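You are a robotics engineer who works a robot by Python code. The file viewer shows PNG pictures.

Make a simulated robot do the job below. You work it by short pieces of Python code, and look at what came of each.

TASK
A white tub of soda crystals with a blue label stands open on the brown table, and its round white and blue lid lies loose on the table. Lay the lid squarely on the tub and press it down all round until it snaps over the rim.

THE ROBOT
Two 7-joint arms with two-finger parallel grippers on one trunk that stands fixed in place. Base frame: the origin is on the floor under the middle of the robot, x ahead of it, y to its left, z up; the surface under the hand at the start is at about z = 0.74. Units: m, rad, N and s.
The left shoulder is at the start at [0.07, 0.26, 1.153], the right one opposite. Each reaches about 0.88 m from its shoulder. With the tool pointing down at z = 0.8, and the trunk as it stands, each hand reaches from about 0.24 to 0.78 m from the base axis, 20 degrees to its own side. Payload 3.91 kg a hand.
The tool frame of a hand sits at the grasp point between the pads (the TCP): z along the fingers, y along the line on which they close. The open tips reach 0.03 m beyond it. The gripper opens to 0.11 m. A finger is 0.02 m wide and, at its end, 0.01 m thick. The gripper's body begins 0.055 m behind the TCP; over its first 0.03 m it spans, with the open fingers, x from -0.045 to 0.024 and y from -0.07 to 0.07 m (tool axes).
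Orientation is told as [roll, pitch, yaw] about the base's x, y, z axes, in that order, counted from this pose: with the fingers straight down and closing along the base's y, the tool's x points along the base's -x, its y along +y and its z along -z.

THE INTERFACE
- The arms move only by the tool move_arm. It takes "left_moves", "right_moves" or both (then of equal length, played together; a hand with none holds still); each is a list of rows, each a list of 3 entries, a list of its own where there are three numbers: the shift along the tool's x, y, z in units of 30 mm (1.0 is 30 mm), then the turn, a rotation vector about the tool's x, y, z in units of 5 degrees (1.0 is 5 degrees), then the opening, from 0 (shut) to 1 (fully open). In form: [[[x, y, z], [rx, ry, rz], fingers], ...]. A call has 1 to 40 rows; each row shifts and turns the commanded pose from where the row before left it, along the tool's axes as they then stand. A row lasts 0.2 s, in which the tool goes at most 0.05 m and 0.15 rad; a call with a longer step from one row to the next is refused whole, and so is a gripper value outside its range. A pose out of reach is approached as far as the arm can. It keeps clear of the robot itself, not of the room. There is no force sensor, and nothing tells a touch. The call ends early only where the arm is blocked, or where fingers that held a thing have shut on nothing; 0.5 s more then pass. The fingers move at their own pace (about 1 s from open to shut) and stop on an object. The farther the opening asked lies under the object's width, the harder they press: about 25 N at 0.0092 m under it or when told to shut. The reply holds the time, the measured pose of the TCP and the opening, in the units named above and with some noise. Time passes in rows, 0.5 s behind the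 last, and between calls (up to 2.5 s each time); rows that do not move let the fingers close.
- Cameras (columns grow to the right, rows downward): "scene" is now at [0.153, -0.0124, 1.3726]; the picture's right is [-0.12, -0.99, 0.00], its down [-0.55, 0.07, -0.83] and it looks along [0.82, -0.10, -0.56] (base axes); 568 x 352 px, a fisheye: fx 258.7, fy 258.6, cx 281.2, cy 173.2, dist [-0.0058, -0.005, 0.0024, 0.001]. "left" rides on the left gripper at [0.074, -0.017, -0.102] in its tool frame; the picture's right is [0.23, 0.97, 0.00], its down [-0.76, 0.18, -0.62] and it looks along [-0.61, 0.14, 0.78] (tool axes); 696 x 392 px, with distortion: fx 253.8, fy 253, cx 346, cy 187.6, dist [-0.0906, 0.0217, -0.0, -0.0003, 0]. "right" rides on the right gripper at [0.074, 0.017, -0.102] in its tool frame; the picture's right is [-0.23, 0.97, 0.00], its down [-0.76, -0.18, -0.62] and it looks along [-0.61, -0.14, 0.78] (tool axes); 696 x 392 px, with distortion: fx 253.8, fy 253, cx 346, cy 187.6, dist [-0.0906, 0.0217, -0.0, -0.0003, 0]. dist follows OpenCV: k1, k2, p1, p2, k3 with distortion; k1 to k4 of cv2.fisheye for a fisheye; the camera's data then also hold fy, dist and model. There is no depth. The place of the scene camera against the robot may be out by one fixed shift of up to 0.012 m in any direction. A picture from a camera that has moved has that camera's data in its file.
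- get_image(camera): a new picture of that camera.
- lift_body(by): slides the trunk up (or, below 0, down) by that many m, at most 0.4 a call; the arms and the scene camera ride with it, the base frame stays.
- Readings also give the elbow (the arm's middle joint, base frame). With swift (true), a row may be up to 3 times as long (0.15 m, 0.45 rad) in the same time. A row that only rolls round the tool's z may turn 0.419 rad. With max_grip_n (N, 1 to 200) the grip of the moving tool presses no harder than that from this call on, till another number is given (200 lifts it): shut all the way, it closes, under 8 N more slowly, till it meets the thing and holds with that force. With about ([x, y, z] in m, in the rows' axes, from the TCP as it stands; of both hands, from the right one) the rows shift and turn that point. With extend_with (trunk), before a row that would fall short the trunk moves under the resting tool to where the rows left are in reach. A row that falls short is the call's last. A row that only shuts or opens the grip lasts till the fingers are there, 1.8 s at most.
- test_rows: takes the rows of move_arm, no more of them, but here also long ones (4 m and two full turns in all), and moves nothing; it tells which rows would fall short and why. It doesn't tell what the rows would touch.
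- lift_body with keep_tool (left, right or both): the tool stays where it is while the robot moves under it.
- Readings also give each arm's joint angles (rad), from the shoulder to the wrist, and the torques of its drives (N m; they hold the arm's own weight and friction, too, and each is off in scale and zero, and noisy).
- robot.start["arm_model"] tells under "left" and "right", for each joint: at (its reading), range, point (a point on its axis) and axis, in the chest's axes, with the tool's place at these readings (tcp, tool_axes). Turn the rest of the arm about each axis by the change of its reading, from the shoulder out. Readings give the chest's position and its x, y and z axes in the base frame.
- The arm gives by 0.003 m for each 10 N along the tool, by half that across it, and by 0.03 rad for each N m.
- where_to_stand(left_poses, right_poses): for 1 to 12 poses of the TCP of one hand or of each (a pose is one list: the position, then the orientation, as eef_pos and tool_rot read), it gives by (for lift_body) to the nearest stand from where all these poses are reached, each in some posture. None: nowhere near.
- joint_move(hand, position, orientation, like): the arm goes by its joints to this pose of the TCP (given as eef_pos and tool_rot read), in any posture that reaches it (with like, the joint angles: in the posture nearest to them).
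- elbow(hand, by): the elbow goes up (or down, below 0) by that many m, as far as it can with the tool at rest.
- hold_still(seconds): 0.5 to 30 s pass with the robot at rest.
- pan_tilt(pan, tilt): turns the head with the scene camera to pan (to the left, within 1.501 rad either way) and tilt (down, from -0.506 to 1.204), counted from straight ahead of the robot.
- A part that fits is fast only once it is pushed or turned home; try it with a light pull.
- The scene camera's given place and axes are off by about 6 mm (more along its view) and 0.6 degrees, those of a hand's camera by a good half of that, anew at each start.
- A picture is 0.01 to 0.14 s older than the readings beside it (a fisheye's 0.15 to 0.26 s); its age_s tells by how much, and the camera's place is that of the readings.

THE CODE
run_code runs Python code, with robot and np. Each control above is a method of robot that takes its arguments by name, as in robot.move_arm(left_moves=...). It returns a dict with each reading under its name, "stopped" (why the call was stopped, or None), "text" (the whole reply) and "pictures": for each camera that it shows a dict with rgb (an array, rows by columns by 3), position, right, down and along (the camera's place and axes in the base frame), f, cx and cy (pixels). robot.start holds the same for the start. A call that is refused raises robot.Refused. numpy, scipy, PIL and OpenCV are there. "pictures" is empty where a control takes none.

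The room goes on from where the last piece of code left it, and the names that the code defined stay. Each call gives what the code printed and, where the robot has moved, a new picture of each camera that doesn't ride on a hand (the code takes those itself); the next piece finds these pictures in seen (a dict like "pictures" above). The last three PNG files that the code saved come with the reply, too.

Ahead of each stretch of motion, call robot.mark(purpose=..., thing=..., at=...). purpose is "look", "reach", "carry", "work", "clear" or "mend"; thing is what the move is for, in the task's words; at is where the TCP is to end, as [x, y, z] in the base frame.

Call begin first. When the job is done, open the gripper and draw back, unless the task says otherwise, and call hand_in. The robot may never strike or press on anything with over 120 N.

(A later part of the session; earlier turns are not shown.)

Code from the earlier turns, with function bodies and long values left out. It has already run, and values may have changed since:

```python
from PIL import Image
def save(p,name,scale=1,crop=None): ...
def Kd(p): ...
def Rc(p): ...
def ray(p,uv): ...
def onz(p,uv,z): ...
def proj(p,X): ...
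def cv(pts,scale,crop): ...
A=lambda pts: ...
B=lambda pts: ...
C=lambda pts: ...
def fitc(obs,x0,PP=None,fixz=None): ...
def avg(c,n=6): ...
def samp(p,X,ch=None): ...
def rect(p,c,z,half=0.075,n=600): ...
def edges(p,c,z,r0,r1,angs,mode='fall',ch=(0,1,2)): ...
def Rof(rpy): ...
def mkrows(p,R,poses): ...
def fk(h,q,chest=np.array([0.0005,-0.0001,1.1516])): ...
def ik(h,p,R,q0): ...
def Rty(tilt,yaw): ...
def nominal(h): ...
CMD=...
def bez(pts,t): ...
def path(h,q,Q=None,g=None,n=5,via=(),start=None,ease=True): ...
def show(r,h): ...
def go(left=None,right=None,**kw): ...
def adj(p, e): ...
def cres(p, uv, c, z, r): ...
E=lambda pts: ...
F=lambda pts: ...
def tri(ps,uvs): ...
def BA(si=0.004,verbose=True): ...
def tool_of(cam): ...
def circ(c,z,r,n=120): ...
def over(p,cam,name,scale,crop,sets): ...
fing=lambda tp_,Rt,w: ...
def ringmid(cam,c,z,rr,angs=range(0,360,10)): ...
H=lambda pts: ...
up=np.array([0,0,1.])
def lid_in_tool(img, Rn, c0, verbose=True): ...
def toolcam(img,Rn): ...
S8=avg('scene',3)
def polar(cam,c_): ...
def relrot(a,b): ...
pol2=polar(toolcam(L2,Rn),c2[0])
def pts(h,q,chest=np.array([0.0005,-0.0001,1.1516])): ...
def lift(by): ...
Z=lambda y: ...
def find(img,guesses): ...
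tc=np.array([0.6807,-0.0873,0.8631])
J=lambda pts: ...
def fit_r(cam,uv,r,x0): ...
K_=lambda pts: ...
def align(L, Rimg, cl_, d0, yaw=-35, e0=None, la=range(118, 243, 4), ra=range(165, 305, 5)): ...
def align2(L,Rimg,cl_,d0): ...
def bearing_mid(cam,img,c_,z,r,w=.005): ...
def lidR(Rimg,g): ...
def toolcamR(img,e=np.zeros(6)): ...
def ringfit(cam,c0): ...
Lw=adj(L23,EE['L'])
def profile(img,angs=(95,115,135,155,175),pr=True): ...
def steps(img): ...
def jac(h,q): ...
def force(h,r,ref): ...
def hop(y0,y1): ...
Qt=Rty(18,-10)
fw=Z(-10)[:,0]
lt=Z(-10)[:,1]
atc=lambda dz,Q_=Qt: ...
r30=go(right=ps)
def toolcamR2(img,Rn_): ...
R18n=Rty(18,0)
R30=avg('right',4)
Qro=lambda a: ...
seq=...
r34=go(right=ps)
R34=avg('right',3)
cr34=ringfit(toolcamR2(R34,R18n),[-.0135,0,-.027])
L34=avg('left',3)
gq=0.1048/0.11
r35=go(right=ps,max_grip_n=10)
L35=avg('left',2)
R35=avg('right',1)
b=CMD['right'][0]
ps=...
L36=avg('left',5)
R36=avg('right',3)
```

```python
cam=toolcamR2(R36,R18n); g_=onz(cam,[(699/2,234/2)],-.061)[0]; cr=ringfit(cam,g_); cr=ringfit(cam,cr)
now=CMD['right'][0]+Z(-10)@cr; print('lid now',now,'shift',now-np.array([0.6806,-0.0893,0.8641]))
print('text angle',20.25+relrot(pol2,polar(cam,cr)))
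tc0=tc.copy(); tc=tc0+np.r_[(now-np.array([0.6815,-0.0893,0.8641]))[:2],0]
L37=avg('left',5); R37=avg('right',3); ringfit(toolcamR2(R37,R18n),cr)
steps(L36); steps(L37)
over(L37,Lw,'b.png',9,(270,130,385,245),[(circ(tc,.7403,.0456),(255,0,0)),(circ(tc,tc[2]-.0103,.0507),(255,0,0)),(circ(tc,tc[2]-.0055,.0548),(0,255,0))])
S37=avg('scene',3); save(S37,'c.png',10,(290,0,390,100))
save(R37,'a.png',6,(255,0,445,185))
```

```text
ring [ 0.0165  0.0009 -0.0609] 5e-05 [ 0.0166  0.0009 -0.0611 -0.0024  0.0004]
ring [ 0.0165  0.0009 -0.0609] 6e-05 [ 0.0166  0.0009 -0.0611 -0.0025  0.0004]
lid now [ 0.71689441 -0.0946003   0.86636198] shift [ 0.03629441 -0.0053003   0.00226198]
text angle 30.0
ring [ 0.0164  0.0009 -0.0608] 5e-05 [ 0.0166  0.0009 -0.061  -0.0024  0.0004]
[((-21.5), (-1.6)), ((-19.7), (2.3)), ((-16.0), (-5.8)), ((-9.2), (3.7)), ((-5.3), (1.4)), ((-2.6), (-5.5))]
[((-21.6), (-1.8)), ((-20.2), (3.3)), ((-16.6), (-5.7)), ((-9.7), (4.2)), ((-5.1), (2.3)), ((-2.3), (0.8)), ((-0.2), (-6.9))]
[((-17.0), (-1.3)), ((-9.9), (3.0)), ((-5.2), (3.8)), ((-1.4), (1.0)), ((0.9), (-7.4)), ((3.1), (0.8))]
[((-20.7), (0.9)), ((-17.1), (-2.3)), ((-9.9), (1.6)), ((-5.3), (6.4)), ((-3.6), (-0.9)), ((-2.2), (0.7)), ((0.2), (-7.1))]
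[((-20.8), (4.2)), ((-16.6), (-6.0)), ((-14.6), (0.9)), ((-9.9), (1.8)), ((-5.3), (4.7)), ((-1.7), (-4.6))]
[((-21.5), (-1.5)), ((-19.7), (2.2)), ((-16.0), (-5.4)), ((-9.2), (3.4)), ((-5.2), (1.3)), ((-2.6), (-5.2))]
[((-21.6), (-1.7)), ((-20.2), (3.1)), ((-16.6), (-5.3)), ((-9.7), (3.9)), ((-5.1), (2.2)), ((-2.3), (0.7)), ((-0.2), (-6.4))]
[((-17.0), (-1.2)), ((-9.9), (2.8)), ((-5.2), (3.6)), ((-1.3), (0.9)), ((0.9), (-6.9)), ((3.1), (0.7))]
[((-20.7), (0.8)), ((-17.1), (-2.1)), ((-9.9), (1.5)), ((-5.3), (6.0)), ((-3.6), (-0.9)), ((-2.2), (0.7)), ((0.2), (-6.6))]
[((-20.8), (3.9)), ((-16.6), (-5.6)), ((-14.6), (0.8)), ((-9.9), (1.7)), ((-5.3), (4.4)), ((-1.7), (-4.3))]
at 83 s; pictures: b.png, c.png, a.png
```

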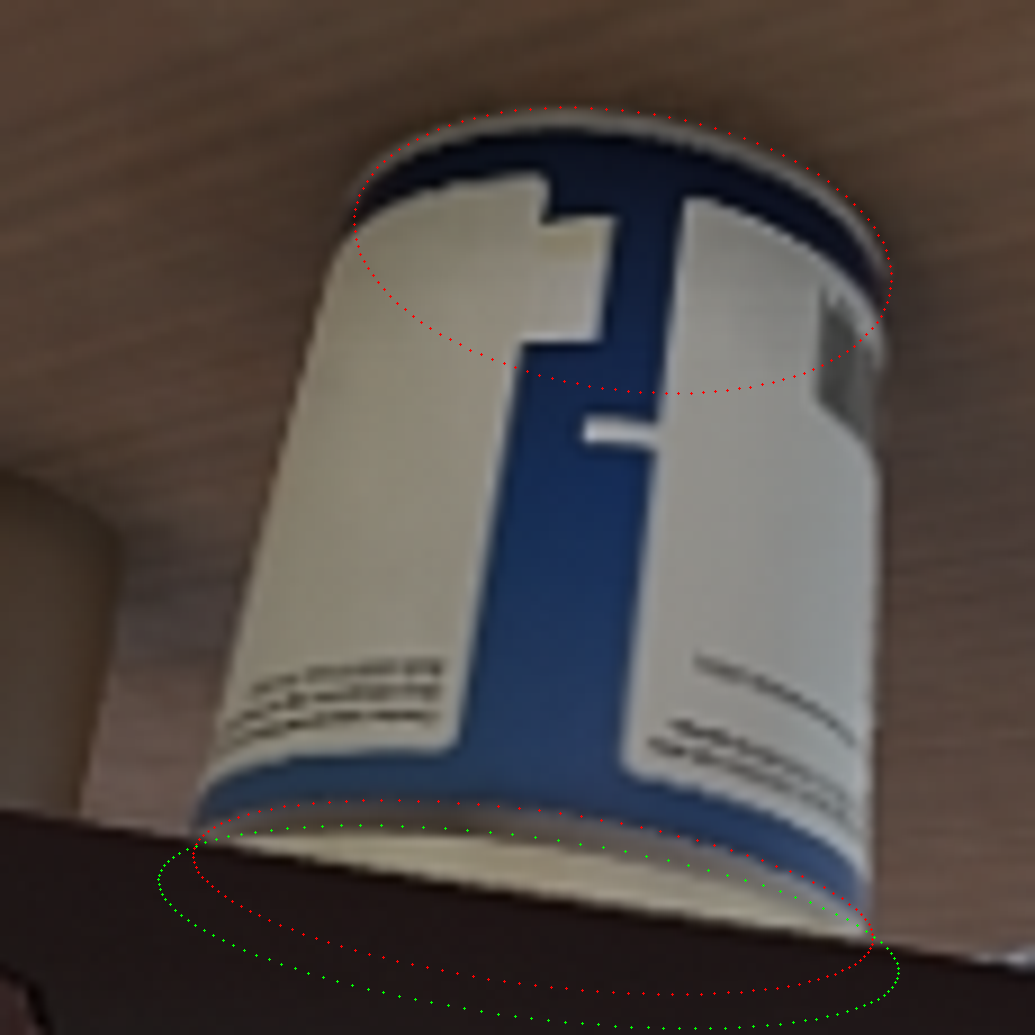

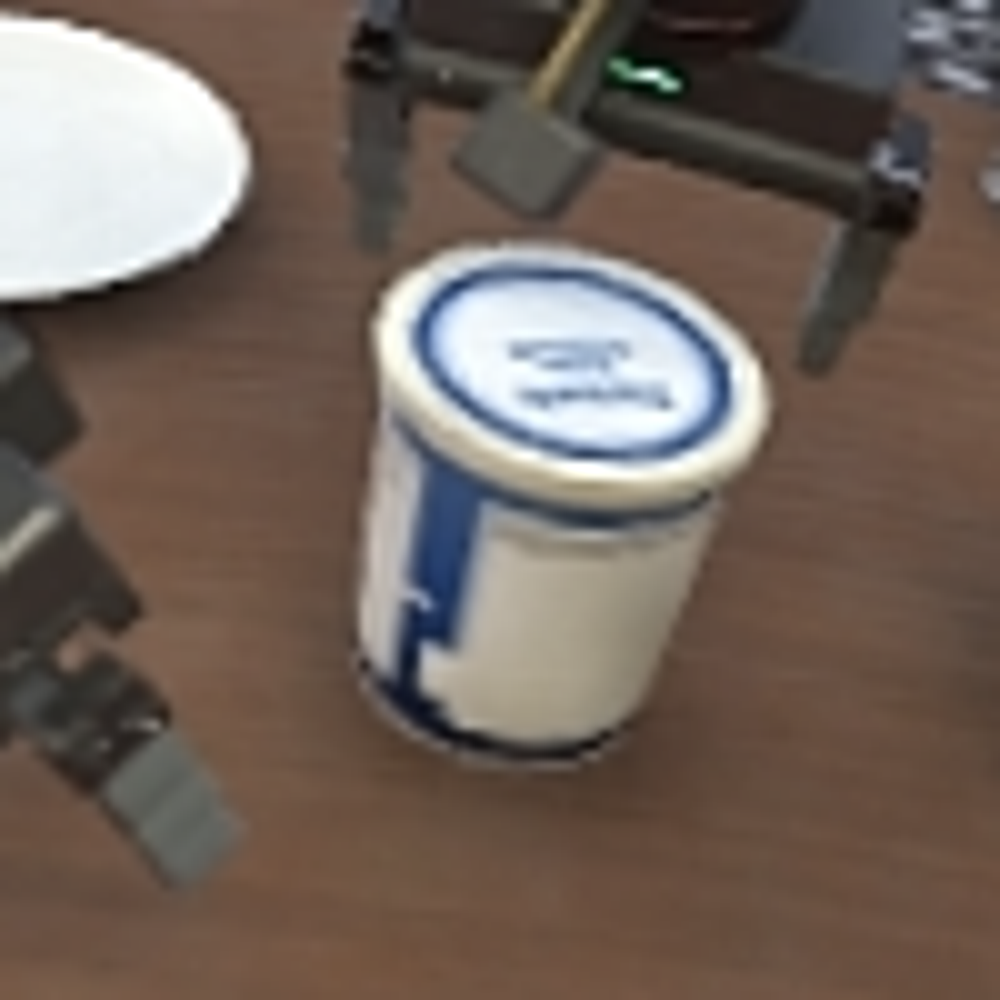

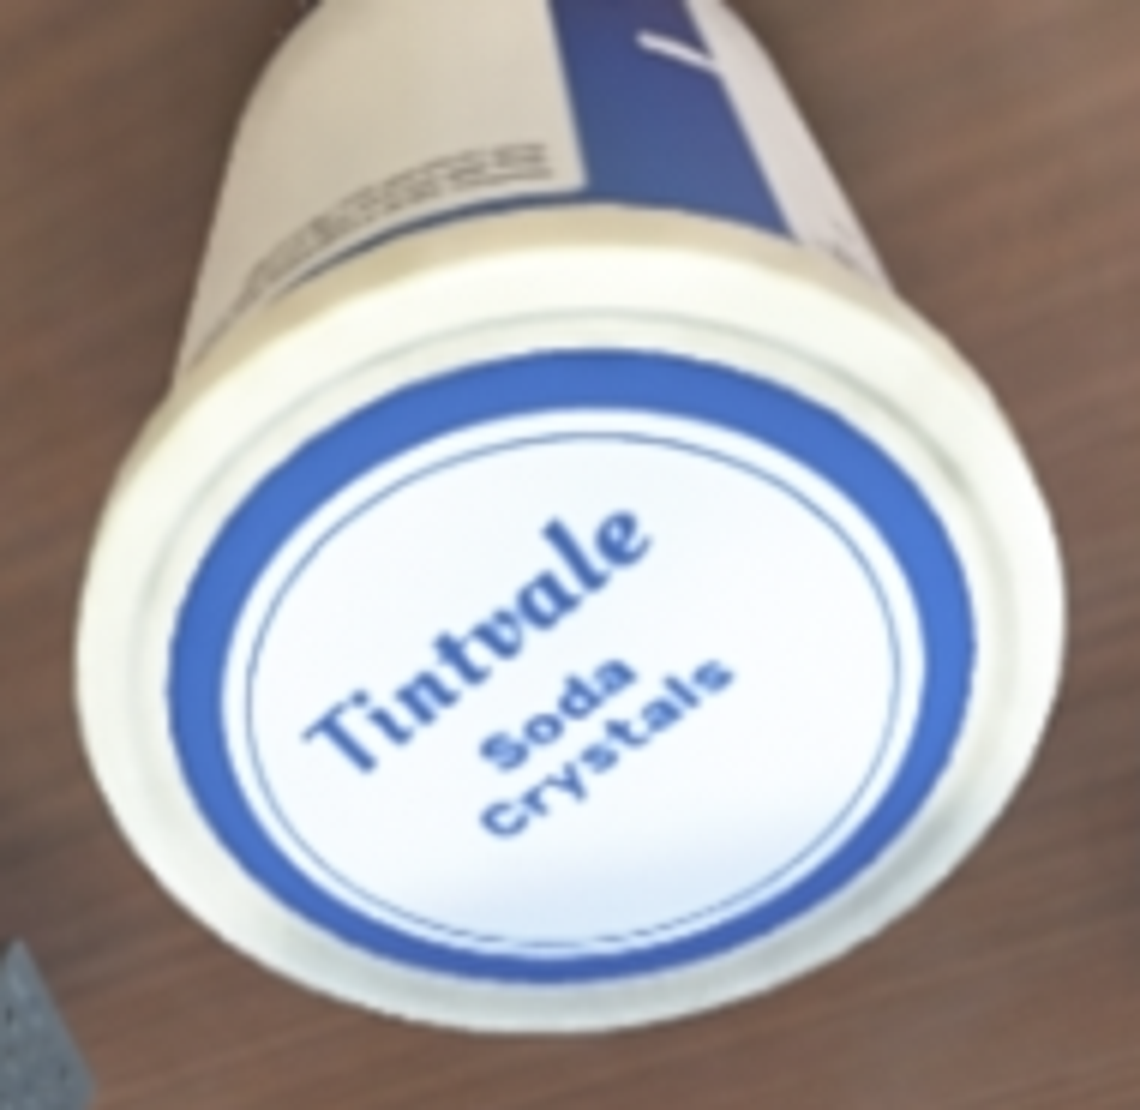

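```python
def unroll(img,c_):
    cam=toolcamR2(img,R18n); a=np.radians(np.arange(140,215,.25)); dz=np.arange(.010,.07,.00025)
    Aa,Dz=np.meshgrid(a,dz); rr_=.0512-(.0512-.0456)*Dz/.124
    v=samp(cam,np.c_[(c_[0]+rr_*np.cos(Aa)).ravel(),(c_[1]+rr_*np.sin(Aa)).ravel(),(c_[2]-Dz).ravel()]).reshape(*Aa.shape,3)
    return np.nan_to_num(v)
o=[]
for img,g in [(R30,[.0067,-.0007,-.0367]),(R37,[.0165,.0009,-.061])]:
    cam=toolcamR2(img,R18n); c_=ringfit(cam,g); u=unroll(img,c_); o.append(u)
    pr_=u[60:100,:,0].mean(0); g_=np.gradient(pr_)
    print('label edges',140+.25*np.argmin(g_),140+.25*np.argmax(g_),'text',20.25+relrot(pol2,polar(cam,c_)),'panel top depth',10+.25*(np.argmax(np.gradient(u[20:60,175:200,0].mean(1)))+20))
Image.fromarray(np.hstack(o).clip(0,255).astype(np.uint8)).resize((1200,480)).save('c.png')
tgt=np.array([0.585,-0.24,0.99])
ps=path('right',tgt,Rty(20,35),1.0,n=11,via=[CMD['right'][0]+[-.02,-.02,.06]])
t=robot.test_rows(right_moves=mkrows(*CMD['right'][:2],ps))['text'];print(t)
if t.startswith('every'):
    robot.mark(purpose='clear',thing='the lid',at=tgt.tolist())
    r38=go(right=ps)
    R38=avg('right',4); save(R38,'a.png',2)
    S38=avg('scene',3)
    Image.fromarray(np.vstack([S8['rgb'][0:140,190:490],S38['rgb'][0:140,190:490]])).resize((1200,1120),Image.BICUBIC).save('b.png')
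    L38=avg('left',4); steps(L38)
```

```text
ring [ 0.0067 -0.0007 -0.0367] 6e-05 [ 0.0068 -0.0007 -0.0368 -0.0018  0.0012]
label edges 142.0 166.75 text 31.75 panel top depth 20.0
ring [ 0.0164  0.0009 -0.0608] 5e-05 [ 0.0166  0.0009 -0.061  -0.0023  0.0004]
label edges 140.5 165.0 text 30.0 panel top depth 20.0
every row is in reach
right t 85.2 pos [0.5838, -0.2401, 0.9911] cmd [ 0.585 -0.24   0.99 ] rot [-0.002, -0.353, 0.611] w 0.1102 stopped None
   q [2.032, 0.661, -2.014, 1.822, -1.028, 0.127, 2.143] tau [22.31, -3.04, 8.5, -3.19, 0.69, -0.12, 0.15] chest [-0.0005, 0.0003, 1.1521]
[((-21.7), (-1.0)), ((-20.1), (2.4)), ((-16.5), (-5.5)), ((-9.4), (3.5)), ((-5.5), (1.7)), ((-2.7), (-5.6))]
[((-20.6), (3.7)), ((-17.0), (-5.3)), ((-9.8), (3.7)), ((-5.4), (2.8)), ((-2.4), (0.9)), ((-0.2), (-7.1))]
[((-17.3), (-1.2)), ((-10.2), (2.6)), ((-5.5), (4.8)), ((-1.3), (1.0)), ((0.9), (-7.7)), ((3.1), (0.8))]
[((-20.8), (1.3)), ((-17.4), (-3.4)), ((-10.2), (1.3)), ((-5.5), (6.1)), ((-3.7), (-0.9)), ((-2.2), (0.8)), ((0.2), (-7.3))]
[((-21.0), (4.8)), ((-16.9), (-6.1)), ((-14.8), (0.7)), ((-10.5), (1.2)), ((-7.9), (-0.9)), ((-6.0), (5.4)), ((-1.8), (-4.8))]
at 85 s; pictures: scene, c.png, a.png, b.png
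```

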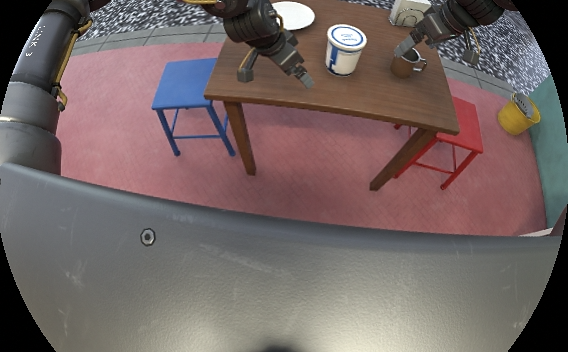

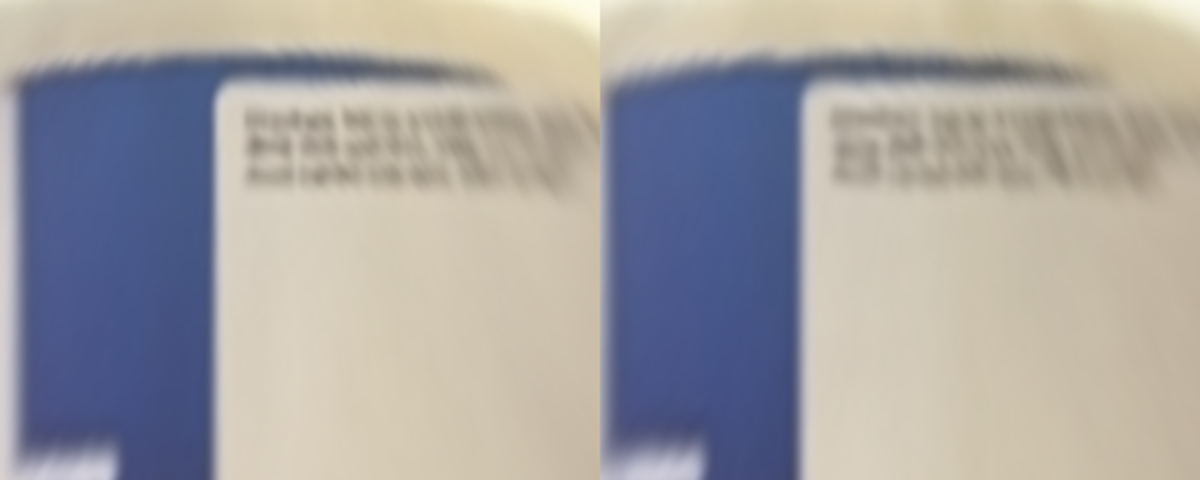

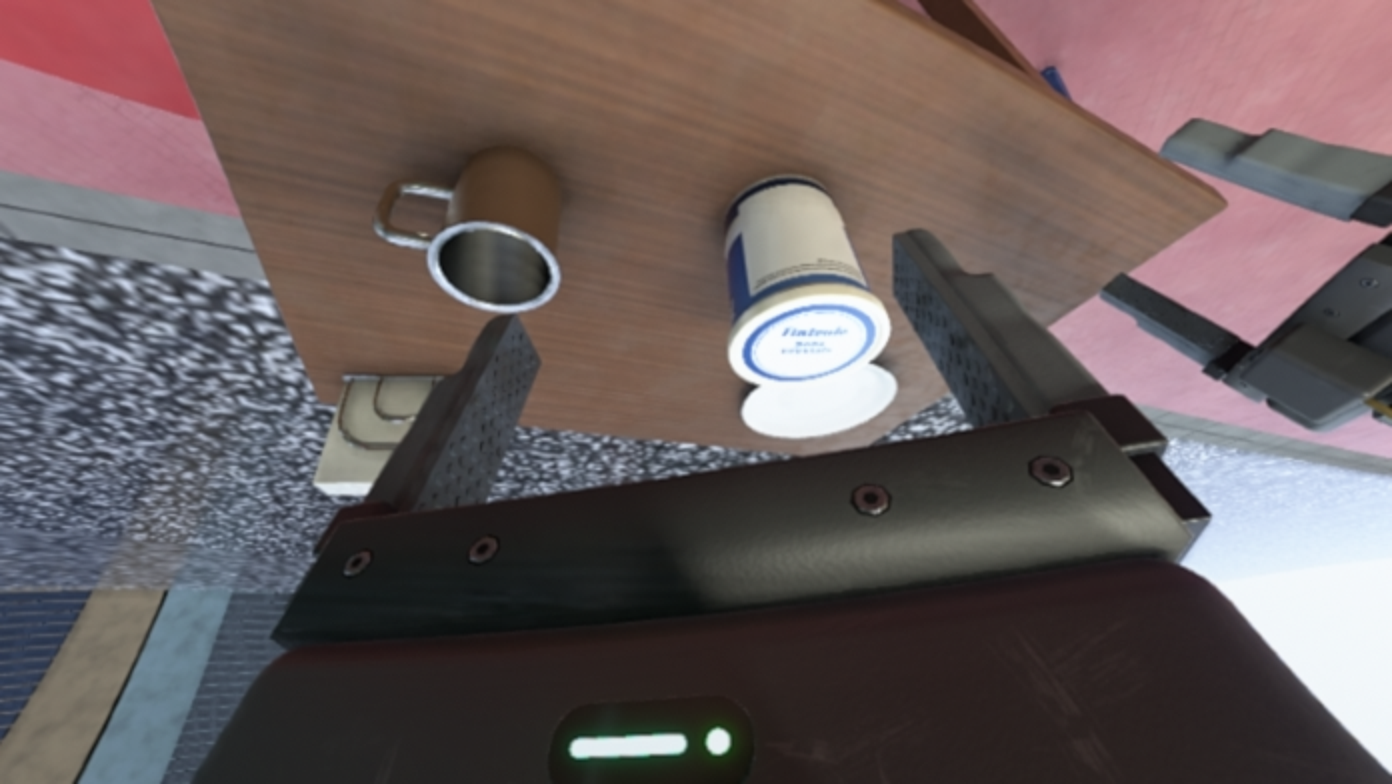

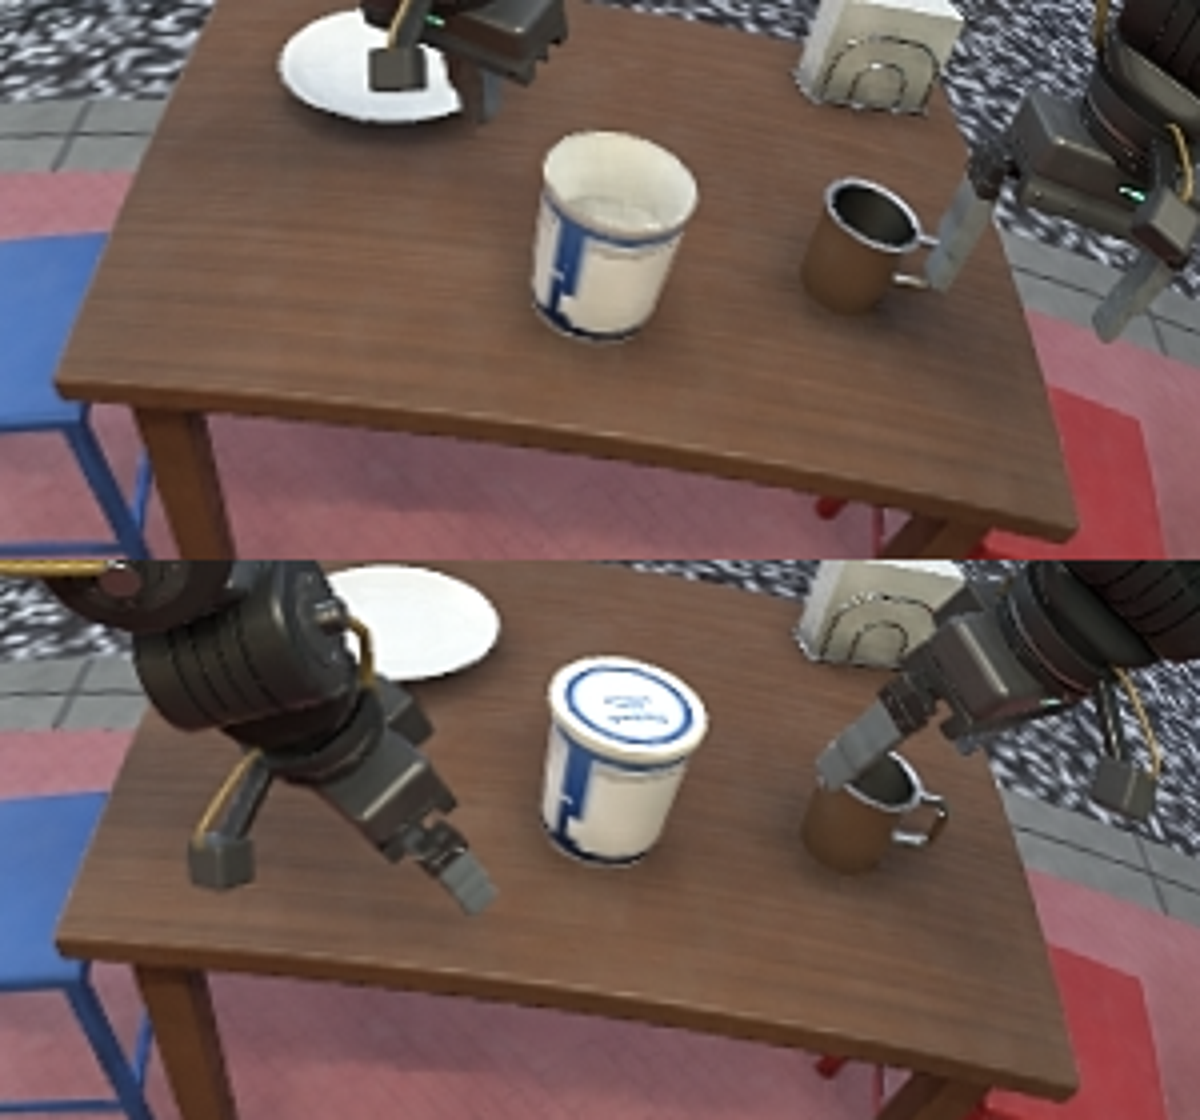

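Request:
hand_in()

```text
Handed in.
```

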